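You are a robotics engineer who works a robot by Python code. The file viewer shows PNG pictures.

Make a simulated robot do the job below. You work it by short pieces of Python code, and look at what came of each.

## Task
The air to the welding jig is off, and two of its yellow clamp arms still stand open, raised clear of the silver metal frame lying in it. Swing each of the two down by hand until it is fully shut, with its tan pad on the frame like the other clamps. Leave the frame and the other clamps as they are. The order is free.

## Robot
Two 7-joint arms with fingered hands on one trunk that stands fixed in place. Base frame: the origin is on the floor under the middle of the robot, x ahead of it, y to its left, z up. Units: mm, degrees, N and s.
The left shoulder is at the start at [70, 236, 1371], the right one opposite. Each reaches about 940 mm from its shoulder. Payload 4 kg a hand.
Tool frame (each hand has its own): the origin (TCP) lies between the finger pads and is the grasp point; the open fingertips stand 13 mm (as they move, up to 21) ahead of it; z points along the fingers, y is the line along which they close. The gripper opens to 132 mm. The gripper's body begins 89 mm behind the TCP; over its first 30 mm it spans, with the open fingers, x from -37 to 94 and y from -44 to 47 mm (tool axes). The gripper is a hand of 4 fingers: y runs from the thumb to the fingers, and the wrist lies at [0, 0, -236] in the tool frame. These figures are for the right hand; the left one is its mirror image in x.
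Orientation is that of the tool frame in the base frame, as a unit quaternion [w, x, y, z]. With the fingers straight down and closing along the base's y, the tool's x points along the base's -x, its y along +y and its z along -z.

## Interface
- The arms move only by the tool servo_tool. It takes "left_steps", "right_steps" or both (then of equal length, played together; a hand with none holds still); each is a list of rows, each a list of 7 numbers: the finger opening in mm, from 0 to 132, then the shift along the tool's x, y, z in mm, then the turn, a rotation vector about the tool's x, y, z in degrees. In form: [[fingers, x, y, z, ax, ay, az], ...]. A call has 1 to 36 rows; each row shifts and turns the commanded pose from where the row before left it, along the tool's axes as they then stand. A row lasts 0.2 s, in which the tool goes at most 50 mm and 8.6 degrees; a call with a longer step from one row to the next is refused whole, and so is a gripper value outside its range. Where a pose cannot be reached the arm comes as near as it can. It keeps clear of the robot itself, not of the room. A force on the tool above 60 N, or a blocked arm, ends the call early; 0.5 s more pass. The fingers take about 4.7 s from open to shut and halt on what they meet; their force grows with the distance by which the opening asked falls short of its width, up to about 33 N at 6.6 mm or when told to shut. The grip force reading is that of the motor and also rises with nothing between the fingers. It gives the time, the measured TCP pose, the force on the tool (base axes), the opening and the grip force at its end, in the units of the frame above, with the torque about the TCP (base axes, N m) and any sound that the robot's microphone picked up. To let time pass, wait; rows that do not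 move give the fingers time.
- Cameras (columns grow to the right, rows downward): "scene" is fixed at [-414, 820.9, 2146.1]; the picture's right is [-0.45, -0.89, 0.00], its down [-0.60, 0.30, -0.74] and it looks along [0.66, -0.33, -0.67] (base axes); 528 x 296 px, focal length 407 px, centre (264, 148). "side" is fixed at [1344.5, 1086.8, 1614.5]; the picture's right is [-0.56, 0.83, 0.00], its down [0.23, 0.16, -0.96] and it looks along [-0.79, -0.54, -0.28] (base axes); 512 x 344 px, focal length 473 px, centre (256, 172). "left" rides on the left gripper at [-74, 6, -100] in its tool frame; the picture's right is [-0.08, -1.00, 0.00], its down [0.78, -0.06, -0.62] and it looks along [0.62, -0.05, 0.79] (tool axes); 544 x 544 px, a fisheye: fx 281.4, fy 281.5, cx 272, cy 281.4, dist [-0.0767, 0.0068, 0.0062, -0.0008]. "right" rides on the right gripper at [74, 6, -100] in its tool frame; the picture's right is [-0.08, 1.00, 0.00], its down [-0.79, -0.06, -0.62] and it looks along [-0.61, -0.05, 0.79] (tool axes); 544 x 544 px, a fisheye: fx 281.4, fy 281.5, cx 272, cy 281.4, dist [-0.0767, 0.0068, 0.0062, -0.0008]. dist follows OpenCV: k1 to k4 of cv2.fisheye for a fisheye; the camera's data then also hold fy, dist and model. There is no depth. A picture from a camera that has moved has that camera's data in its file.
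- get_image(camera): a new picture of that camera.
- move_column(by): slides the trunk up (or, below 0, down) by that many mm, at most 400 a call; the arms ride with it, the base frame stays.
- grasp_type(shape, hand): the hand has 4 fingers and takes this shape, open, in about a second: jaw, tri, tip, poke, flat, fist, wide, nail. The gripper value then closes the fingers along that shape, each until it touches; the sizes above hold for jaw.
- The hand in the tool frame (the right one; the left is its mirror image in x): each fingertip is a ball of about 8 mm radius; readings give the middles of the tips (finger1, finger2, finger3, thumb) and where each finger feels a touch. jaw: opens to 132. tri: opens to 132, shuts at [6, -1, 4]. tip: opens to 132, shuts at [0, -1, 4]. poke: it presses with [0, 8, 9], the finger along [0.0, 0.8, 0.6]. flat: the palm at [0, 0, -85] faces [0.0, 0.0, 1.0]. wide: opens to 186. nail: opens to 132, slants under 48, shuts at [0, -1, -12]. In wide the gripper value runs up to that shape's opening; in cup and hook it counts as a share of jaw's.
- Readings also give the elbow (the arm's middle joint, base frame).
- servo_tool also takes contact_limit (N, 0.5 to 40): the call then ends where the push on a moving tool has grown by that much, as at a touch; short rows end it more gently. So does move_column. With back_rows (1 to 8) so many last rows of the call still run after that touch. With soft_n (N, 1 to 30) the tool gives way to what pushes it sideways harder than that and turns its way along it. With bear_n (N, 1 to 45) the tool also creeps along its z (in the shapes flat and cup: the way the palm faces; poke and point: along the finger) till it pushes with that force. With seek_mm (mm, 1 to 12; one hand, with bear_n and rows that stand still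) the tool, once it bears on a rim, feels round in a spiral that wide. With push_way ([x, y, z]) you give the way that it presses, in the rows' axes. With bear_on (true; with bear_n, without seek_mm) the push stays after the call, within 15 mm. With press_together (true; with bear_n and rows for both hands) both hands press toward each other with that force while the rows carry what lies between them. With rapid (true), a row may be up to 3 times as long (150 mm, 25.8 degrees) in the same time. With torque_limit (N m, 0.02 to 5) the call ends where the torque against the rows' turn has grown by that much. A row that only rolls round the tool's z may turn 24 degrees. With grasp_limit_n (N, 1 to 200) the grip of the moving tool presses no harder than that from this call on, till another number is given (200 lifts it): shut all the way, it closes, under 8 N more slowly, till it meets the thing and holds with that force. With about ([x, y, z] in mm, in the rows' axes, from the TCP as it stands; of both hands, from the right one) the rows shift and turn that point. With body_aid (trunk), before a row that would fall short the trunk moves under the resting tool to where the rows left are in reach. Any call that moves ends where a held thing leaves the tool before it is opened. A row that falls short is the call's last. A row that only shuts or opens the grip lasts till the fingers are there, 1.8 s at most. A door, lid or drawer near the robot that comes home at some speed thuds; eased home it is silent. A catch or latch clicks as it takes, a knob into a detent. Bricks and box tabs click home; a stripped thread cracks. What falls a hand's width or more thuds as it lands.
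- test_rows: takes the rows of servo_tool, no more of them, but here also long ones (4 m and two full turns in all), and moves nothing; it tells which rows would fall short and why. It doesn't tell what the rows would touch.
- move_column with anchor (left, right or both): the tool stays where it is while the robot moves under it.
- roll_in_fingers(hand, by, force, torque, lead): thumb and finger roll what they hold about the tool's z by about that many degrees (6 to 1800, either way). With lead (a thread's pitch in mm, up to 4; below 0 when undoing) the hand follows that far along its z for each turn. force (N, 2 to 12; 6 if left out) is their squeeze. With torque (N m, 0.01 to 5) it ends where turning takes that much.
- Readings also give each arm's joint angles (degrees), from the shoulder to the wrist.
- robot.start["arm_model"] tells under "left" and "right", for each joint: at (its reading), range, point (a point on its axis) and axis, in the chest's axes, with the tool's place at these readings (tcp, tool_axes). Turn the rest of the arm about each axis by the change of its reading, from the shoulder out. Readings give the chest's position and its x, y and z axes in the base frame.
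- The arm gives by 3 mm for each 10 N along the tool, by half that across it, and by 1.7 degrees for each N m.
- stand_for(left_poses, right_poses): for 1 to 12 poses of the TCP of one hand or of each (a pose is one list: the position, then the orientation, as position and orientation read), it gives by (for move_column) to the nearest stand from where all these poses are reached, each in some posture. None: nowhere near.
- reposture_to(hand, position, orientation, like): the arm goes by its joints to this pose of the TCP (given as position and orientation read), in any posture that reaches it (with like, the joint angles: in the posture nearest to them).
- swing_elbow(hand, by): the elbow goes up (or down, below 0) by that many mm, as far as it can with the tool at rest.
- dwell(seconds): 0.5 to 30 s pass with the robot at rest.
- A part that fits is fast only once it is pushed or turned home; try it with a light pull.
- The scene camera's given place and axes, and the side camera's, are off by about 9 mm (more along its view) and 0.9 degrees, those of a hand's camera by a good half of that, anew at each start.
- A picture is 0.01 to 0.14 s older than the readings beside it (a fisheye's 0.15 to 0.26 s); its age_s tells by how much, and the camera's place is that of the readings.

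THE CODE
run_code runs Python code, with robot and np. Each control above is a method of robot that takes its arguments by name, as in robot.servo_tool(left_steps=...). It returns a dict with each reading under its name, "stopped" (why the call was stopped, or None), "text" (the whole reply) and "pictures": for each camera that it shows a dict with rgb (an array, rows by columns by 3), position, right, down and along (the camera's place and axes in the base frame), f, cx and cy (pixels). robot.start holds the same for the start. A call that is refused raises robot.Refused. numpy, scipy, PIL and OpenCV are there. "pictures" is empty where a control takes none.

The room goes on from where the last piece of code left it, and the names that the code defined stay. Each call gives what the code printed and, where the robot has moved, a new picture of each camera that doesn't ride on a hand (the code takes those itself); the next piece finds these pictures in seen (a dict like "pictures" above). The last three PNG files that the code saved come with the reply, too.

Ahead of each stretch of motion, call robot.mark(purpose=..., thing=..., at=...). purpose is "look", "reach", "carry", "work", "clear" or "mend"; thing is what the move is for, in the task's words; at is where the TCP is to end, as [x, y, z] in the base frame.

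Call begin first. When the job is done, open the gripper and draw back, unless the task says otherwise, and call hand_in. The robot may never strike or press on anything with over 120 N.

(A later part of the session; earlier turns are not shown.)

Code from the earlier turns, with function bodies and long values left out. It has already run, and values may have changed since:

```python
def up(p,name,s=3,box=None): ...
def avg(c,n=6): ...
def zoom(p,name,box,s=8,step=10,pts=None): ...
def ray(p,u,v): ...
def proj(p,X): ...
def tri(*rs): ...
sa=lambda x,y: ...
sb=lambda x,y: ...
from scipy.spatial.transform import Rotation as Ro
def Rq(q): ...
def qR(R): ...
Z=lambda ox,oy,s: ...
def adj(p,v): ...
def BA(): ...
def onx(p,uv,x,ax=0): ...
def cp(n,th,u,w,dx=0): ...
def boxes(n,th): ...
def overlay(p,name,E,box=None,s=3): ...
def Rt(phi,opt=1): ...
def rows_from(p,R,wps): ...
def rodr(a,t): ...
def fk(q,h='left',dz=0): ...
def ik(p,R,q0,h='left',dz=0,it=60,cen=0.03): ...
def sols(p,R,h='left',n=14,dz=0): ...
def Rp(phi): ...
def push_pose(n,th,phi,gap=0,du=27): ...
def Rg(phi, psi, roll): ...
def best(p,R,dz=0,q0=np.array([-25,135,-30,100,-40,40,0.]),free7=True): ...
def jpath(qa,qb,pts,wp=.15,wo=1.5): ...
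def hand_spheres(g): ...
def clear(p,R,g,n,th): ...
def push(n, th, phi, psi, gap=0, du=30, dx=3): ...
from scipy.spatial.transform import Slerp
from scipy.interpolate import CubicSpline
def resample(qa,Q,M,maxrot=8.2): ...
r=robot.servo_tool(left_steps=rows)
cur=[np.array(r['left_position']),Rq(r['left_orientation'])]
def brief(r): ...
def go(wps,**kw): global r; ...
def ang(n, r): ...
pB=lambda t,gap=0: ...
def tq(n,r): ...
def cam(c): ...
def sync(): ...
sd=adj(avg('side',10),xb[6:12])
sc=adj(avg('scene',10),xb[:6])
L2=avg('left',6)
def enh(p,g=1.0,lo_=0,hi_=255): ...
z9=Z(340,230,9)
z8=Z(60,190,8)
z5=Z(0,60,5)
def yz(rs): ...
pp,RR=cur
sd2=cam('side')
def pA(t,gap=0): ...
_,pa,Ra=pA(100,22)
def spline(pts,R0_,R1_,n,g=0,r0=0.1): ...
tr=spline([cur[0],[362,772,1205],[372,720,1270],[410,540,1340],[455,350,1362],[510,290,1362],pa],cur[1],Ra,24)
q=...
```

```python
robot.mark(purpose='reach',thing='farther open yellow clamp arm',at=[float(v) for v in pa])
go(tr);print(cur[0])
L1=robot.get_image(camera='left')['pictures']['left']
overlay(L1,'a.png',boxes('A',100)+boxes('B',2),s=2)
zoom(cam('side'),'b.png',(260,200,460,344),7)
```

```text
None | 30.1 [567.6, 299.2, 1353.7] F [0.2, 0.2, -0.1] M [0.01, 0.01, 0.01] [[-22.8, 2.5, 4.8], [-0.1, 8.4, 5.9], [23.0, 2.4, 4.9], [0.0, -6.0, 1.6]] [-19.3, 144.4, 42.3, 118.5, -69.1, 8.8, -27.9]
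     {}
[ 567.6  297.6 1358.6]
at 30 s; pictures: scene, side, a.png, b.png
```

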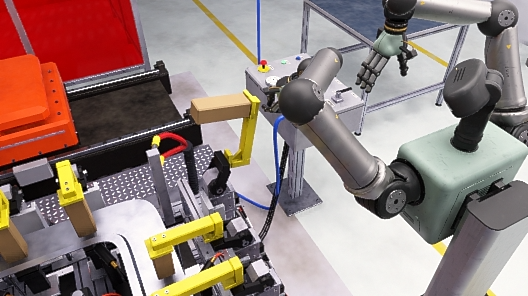

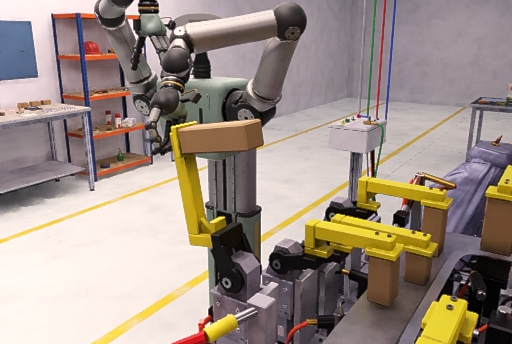

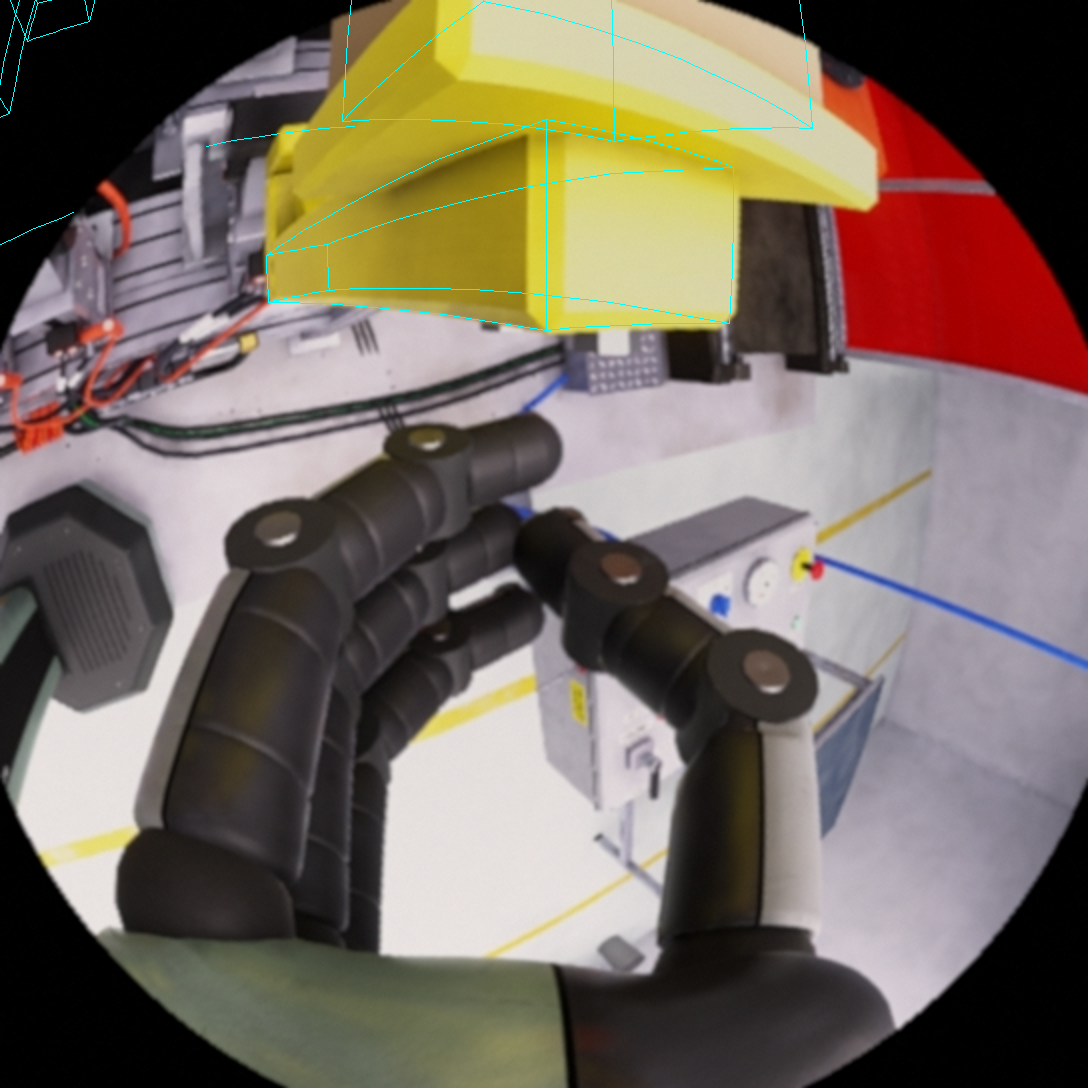

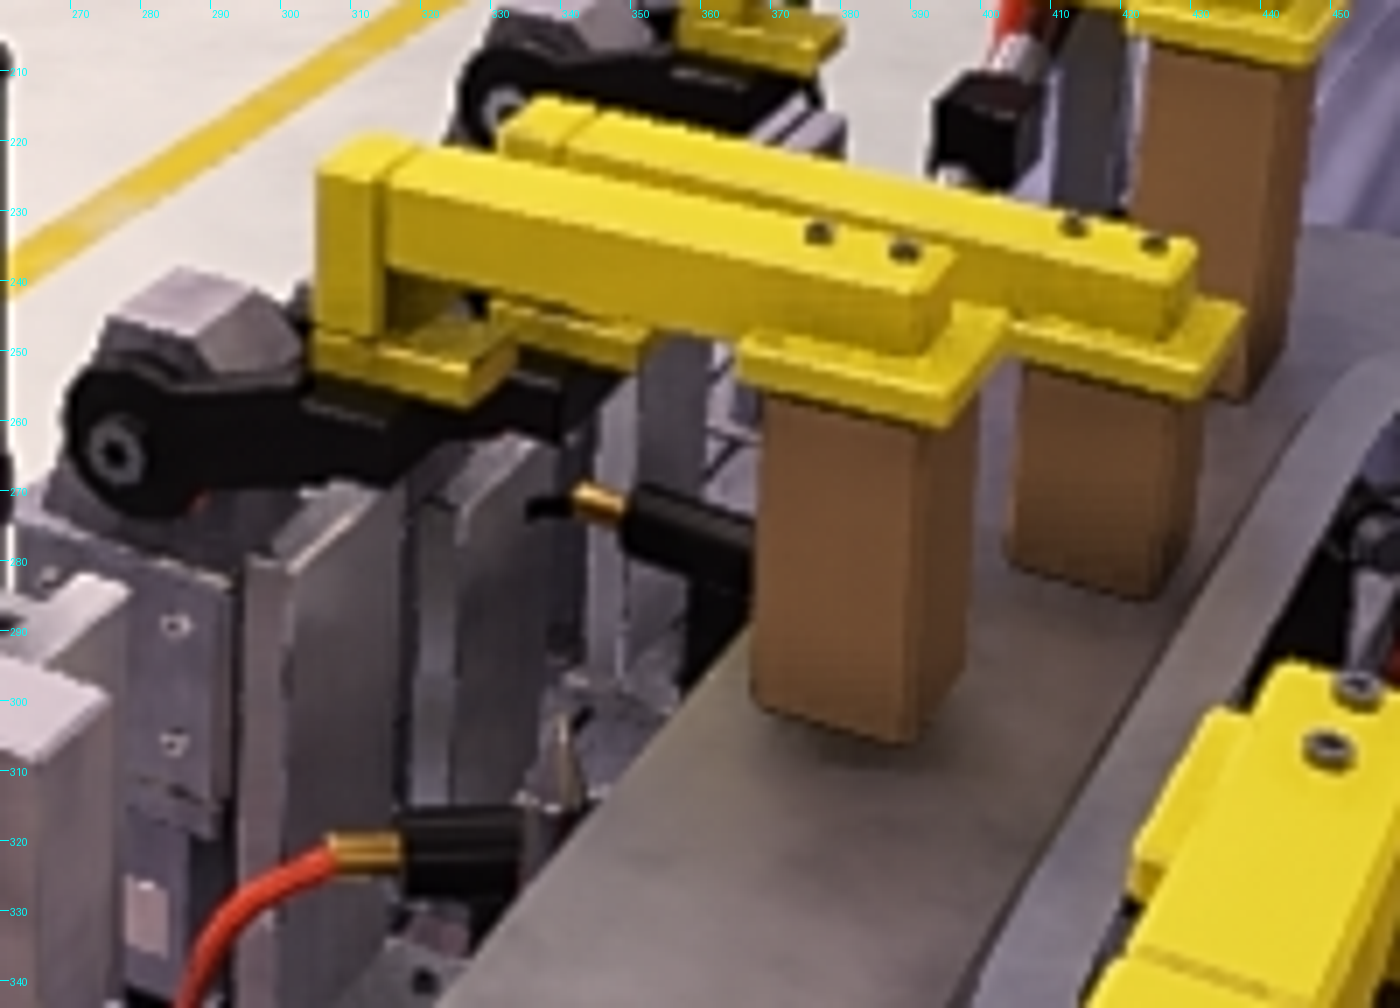

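```python
sync()
robot.mark(purpose='work',thing='farther open yellow clamp arm',at=[float(v) for v in pA(2)[1]])
go([pA(100,g) for g in (16,10,5,0)]+[pA(t) for t in [99,98,96.7,95,93]+list(np.arange(90.5,45,-2.5))]);print(ang('A',r),cur[0],tq('A',r))
if r['stopped'] is None and 1.8<tq('A',r)<8 and np.linalg.norm(cur[0]-r['left_position'])<15:
    go([pA(t) for t in list(np.arange(43.5,10,-2.5))+[9,7,5.5]]);print(ang('A',r),cur[0],tq('A',r))
L1=robot.get_image(camera='left')['pictures']['left']
overlay(L1,'a.png',boxes('A',ang('A',r).min())+boxes('B',2),s=2)
```

```text
None | 36.2 [568.2, 621.7, 1413.2] F [0.0, -5.2, 3.4] M [0.1, 0.02, 0.0] [[-23.0, -5.8, 0.5], [-0.1, 8.4, 5.9], [23.0, 2.4, 4.9], [0.0, -6.0, 1.6]] [-14.2, 135.5, 13.8, 71.4, -69.9, 29.8, -85.3]
     {'left_touch': [[-28.4, -0.7, 6.9], None, None, None]}
[47.3 48.  51.1 49.5] [ 568.7  623.5 1410.4] 2.08
None | 40.1 [568.3, 802.0, 1263.2] F [0.2, 0.2, 2.8] M [-0.01, 0.04, -0.03] [[-23.2, 1.9, 4.4], [0.0, 5.5, 4.6], [23.0, 2.4, 4.9], [0.1, -8.4, 0.9]] [-45.9, 125.0, 8.6, 32.7, -45.5, 54.8, -95.3]
     {'left_touch': [None, [-0.1, 6.7, 8.4], None, None]}
[5.9 5.7 6.1 7.6] [ 568.3  799.6 1261.6] 0.74
at 40 s; pictures: scene, side, a.png
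```

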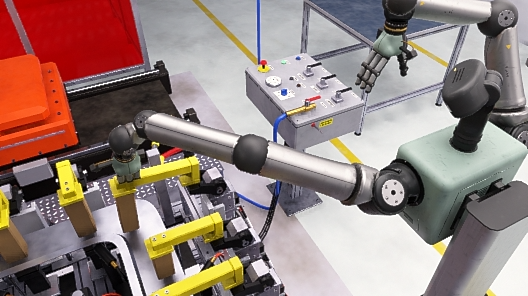

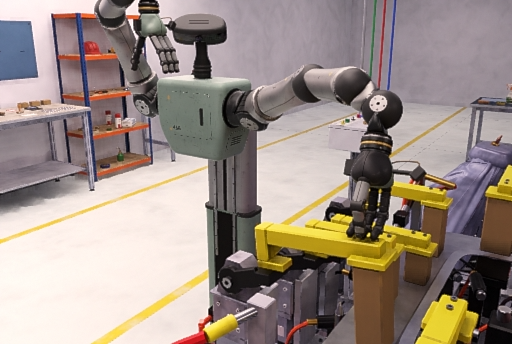

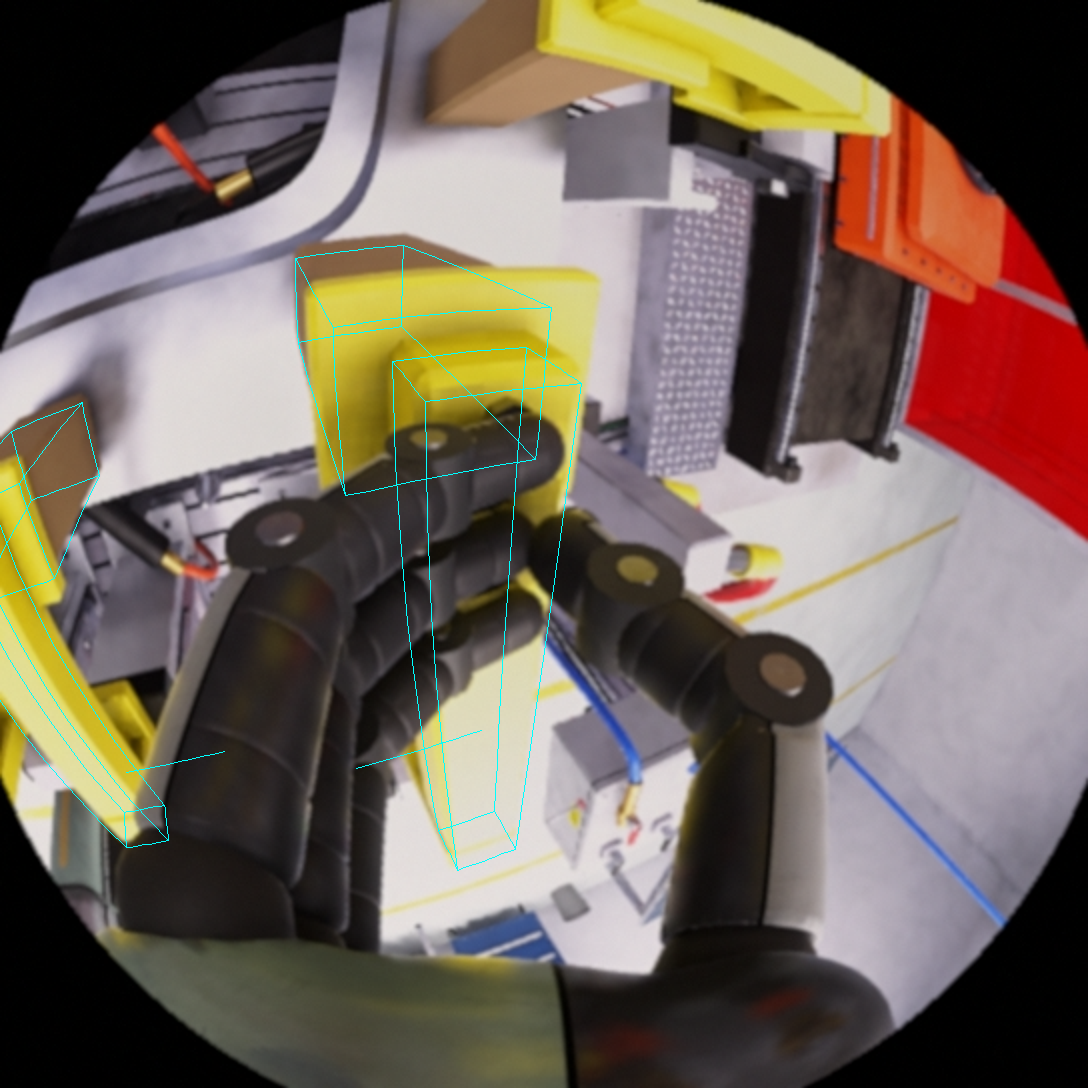

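```python
w=[pA(t) for t in (4.7,3.9,3.1,2.3,1.5)]
w+=[(0,w[-1][1]+np.array([0,.25,-1])*d,w[-1][2]) for d in np.arange(3.5,32,3.5)]
go(w,contact_limit=28);print(ang('A',r),cur[0],tq('A',r))
L3=avg('left',4)
overlay(L3,'a.png',boxes('A',2)+boxes('B',2),s=2)
sd3=cam('side');sc3=cam('scene')
zoom(sd3,'b.png',(210,200,460,344),6);zoom(sc3,'c.png',(40,130,260,296),7)
```

```text
stopped in row 13 (left hand): the force on the tool changed by as much as was asked; the commanded pose now lies on the row's line, as far along as the tool got | 43.1 [567.4, 814.2, 1240.8] F [3.8, 1.8, 9.1] M [0.0, 0.0, 0.02] [[-23.2, 0.9, 3.7], [0.0, 3.3, 2.1], [22.9, -0.6, 3.2], [-0.2, -11.5, 1.1]] [-50.5, 123.5, 7.3, 30.2, -36.0, 57.9, -89.3]
     {'left_touch': [[-22.8, 4.9, 11.5], [2.6, 3.5, 7.1], [24.7, 2.2, 9.7], None], 'stopped in row 13 (left hand)': "the force on the tool changed by as much as was asked; the commanded pose now lies on the row's line, as far along as the tool got"}
[1.9 1.8 1.9 3.4] [ 568.3  818.  1210.6] 2.39
at 43 s; pictures: scene, side, a.png, b.png, c.png
```

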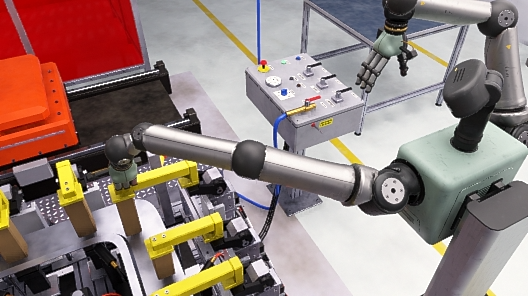

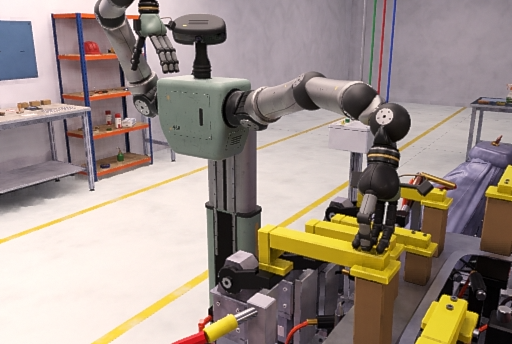

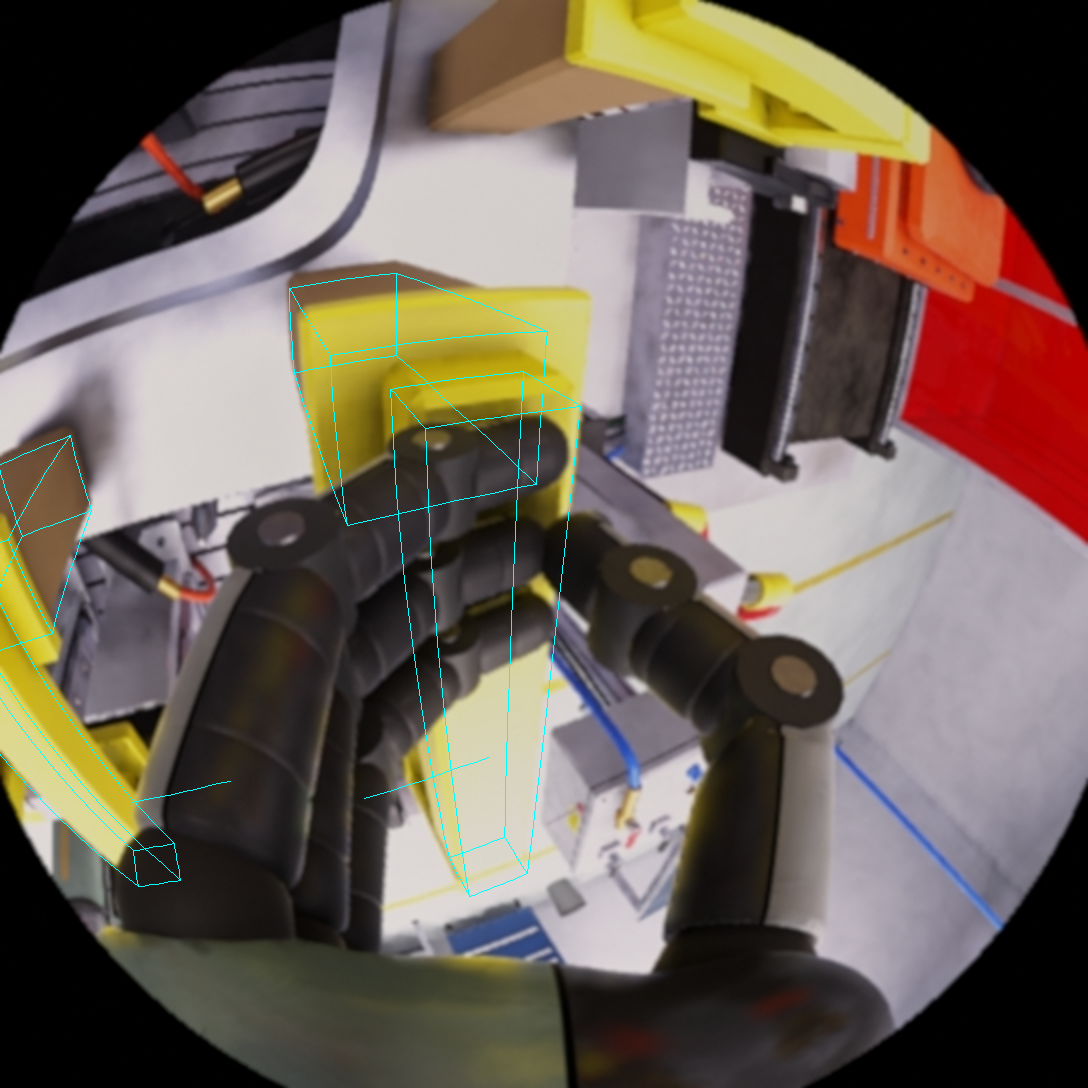

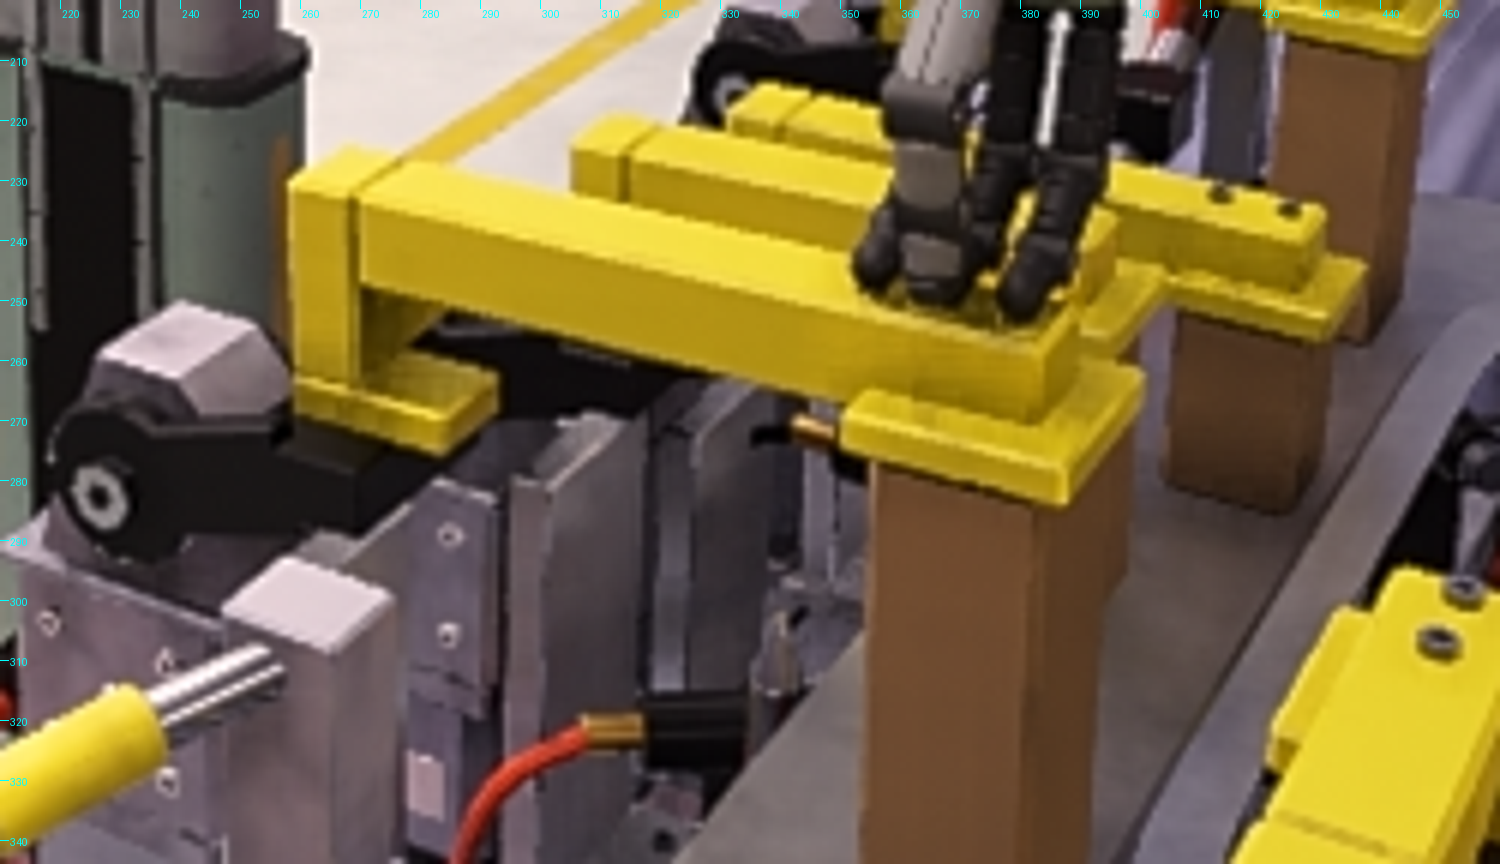

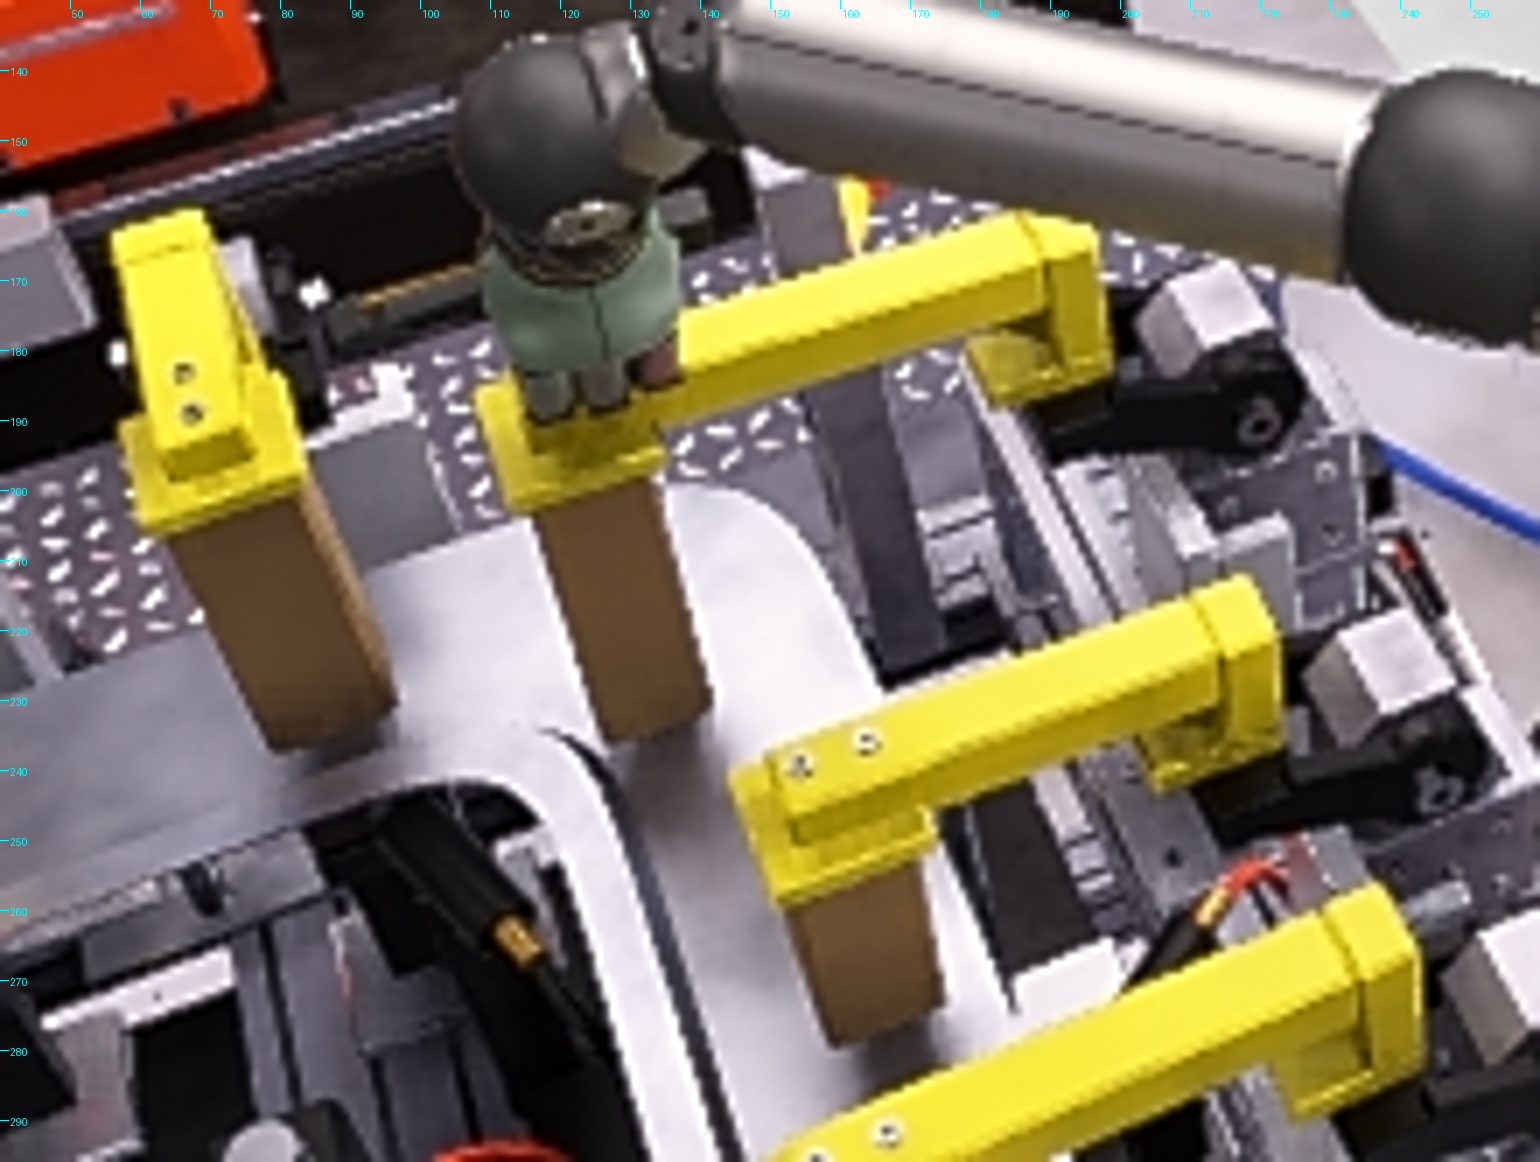

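```python
z6=Z(210,200,6);zc7=Z(40,130,7)
a=onx(sd3,z6(290,182),582);b=onx(sd3,z6(1040,348),582);th=np.degrees(np.arctan2(b[2]-a[2],b[1]-a[1]));print(a,b,th)
print('A pad',cp('A',th-.4,282,-92),cp('A',th-.4,333,-92),'B pad',cp('B',2,234,-42),cp('B',2,285,-42))
for nm,s_,l_ in [('A out -x',(612,742),(291,279)),('D -x-y',(398,705),(430,127))]:
    print(nm,tri(ray(sc3,*zc7(*s_)),ray(L3,l_[0]/2,l_[1]/2)))
print('A',onx(sc3,zc7(660,731),533),'B',onx(sc3,zc7(890,1033),322.5))
sync()
cl=spline([cur[0],cur[0]+[-10,-5,45],[510,730,1360],[440,570,1400]],cur[1],Rg(5,20,-90),20,g=0)
cl=[(0 if i<3 else 132,p,R) for i,(g,p,R) in enumerate(cl)]
print([clear(p,R,min(132,max(0,i-2)*6),'A',1.5) for i,(g,p,R) in enumerate(cl)])
print(robot.test_rows(left_steps=rows_from(*cur,cl))['text'])
```

```text
[ 582.   581.1 1218.8] [ 582.   846.5 1228.9] 2.179383029162203
A pad [ 564.   807.7 1013.8] [ 564.   858.7 1015.4] B pad [ 353.5  758.3 1013.2] [ 353.5  809.3 1015. ]
A out -x (array([ 534.5,  861.9, 1015.8]), [2.3, 2.3])
D -x-y (array([ 613.5,  951.7, 1007.5]), [2.6, 2.6])
A [ 533.   837.3 1013.3] B [ 322.5  785.1 1014. ]
[0.8, 9.5, 21.6, 34.6, 49.0, 64.5, 80.7, 96.9, 112.6, 127.4, 141.1, 153.4, 164.6, 173.0, 178.5, 183.1, 186.9, 189.9, 192.1, 193.5]
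every row is in reach
left fingertips at the last pose, as now bent (base frame): [[440.0, 594.0, 1395.0], [438.0, 571.0, 1394.0], [442.0, 548.0, 1392.0], [452.0, 570.0, 1400.0]]
at 43 s; pictures: scene, side
```

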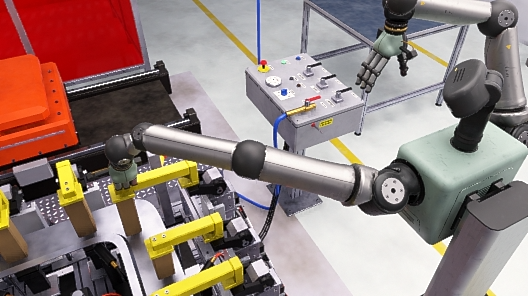

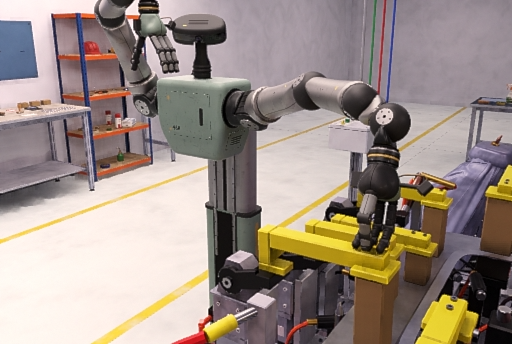

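```python
cl=spline([cur[0],cur[0]+[-10,-5,45],[510,730,1360],[440,570,1400]],cur[1],Rg(5,20,-90),23,g=0)
cl=[(0 if i<2 else 132,p,R) for i,(g,p,R) in enumerate(cl)]
robot.mark(purpose='clear',thing='shut yellow clamp arms',at=[440,570,1400])
go(cl);print(r['left_gripper_width'])
sd4=cam('side');sc4=cam('scene')
zoom(sd4,'b.png',(210,200,460,344),6);up(sc4,'c.png',3)
```

```text
None | 48.2 [440.4, 572.0, 1397.6] F [0.1, 0.4, -0.2] M [-0.02, 0.01, 0.01] [[-23.5, 73.3, 4.7], [-0.1, 73.4, 6.4], [22.4, 73.7, 5.0], [-0.1, -76.0, 3.4]] [11.7, 134.4, -2.0, 94.6, -74.0, 38.1, -78.4]
     {}
131.4
at 48 s; pictures: scene, side, b.png, c.png
```

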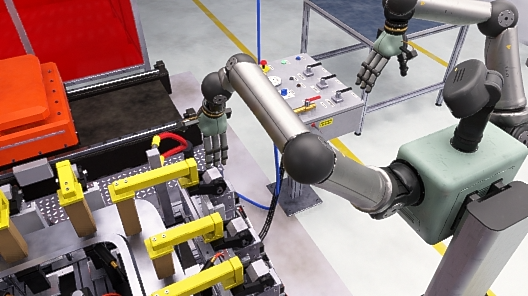

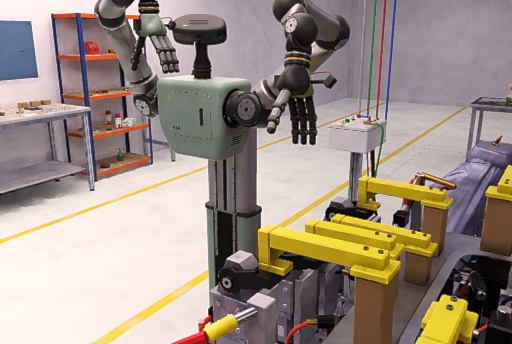

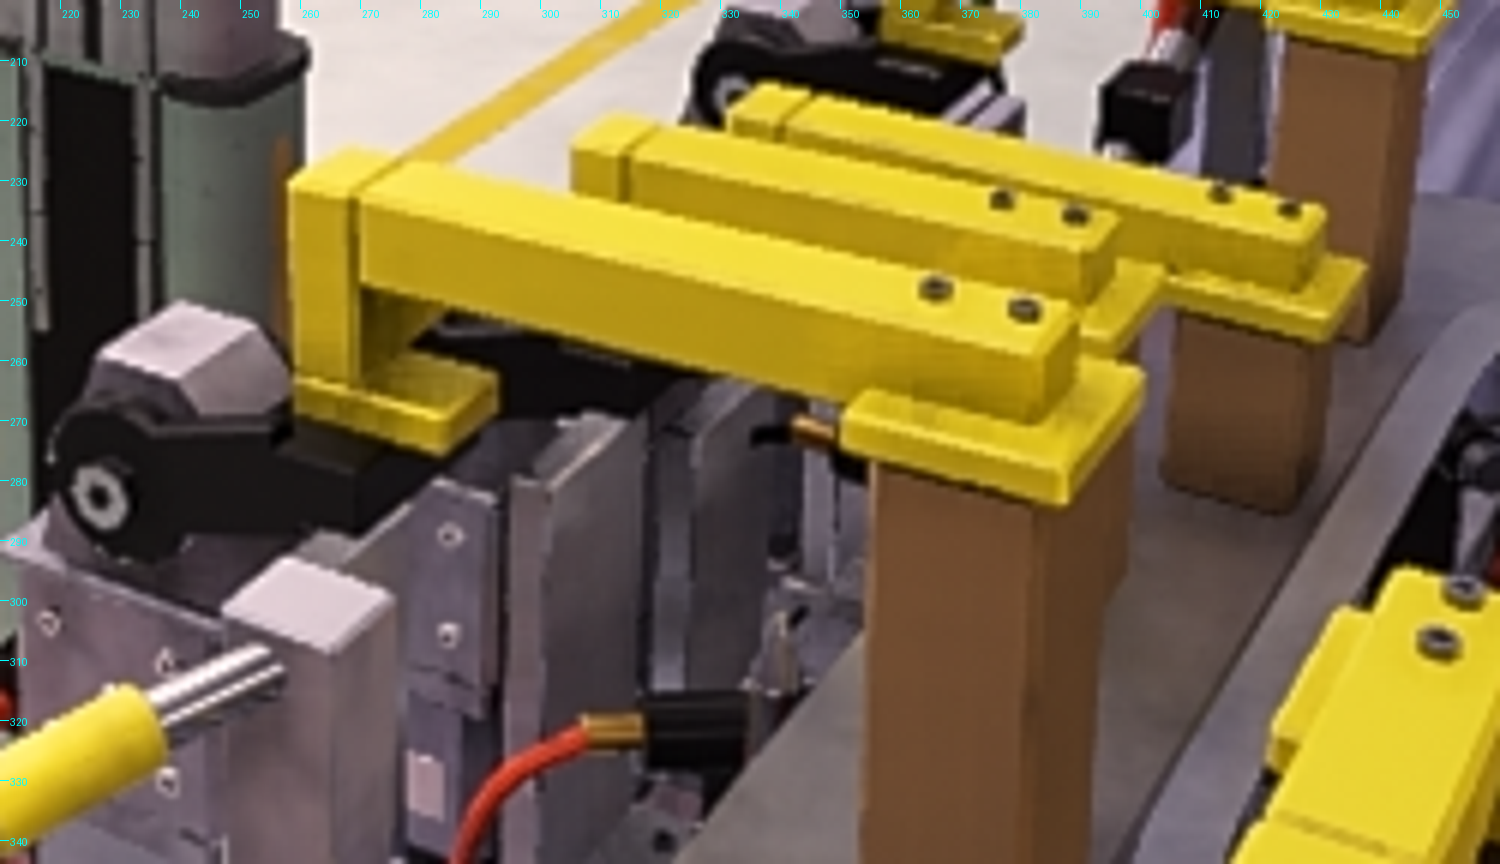

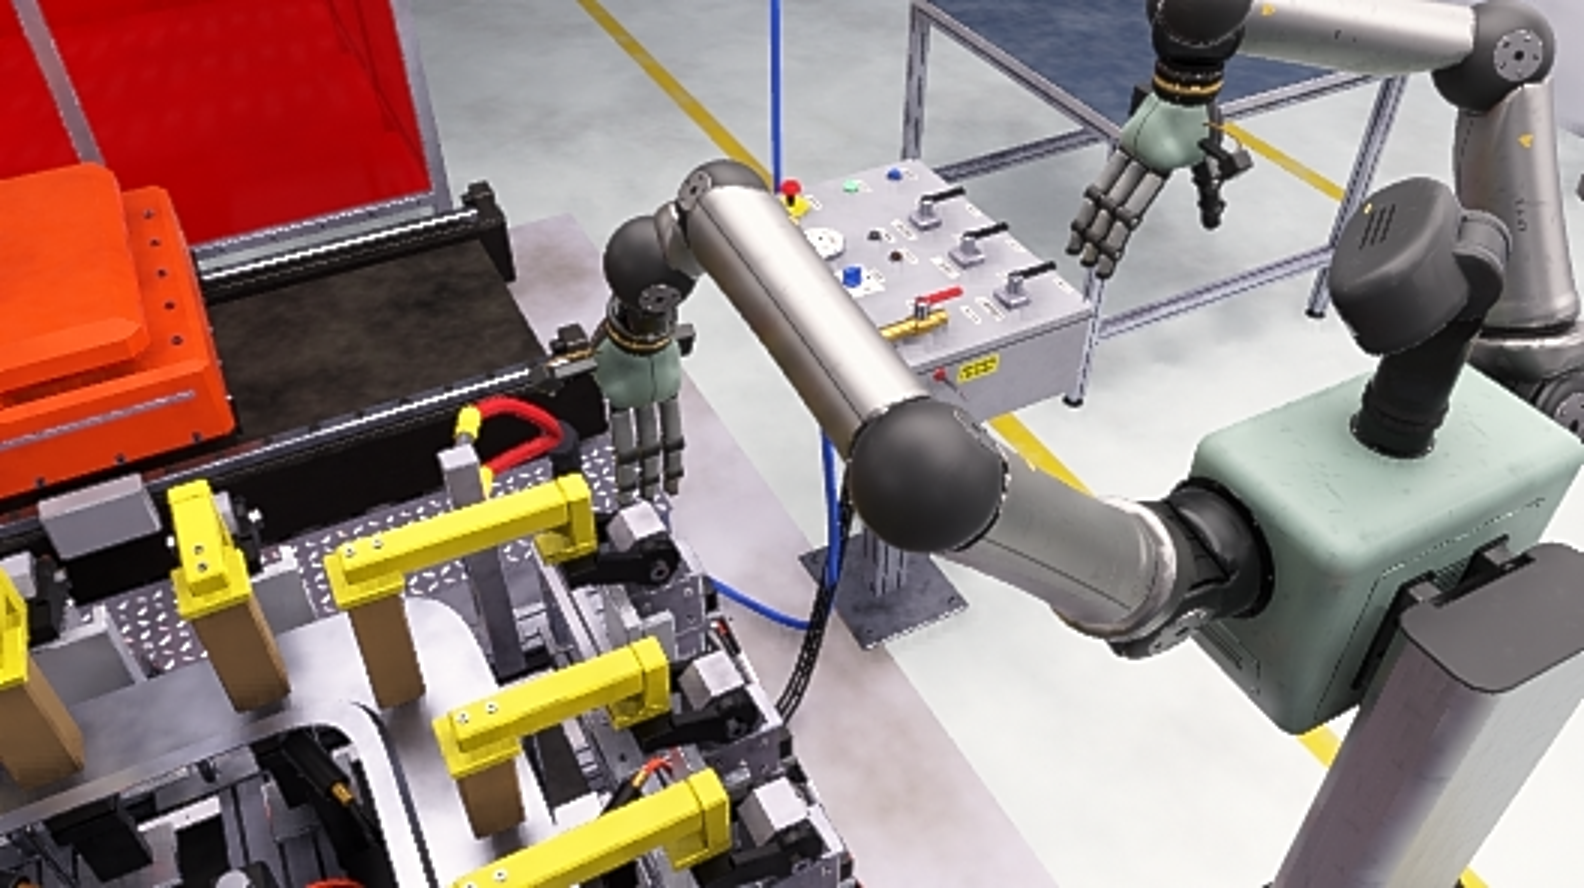

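Request:
hand_in()

```text
Handed in.
```

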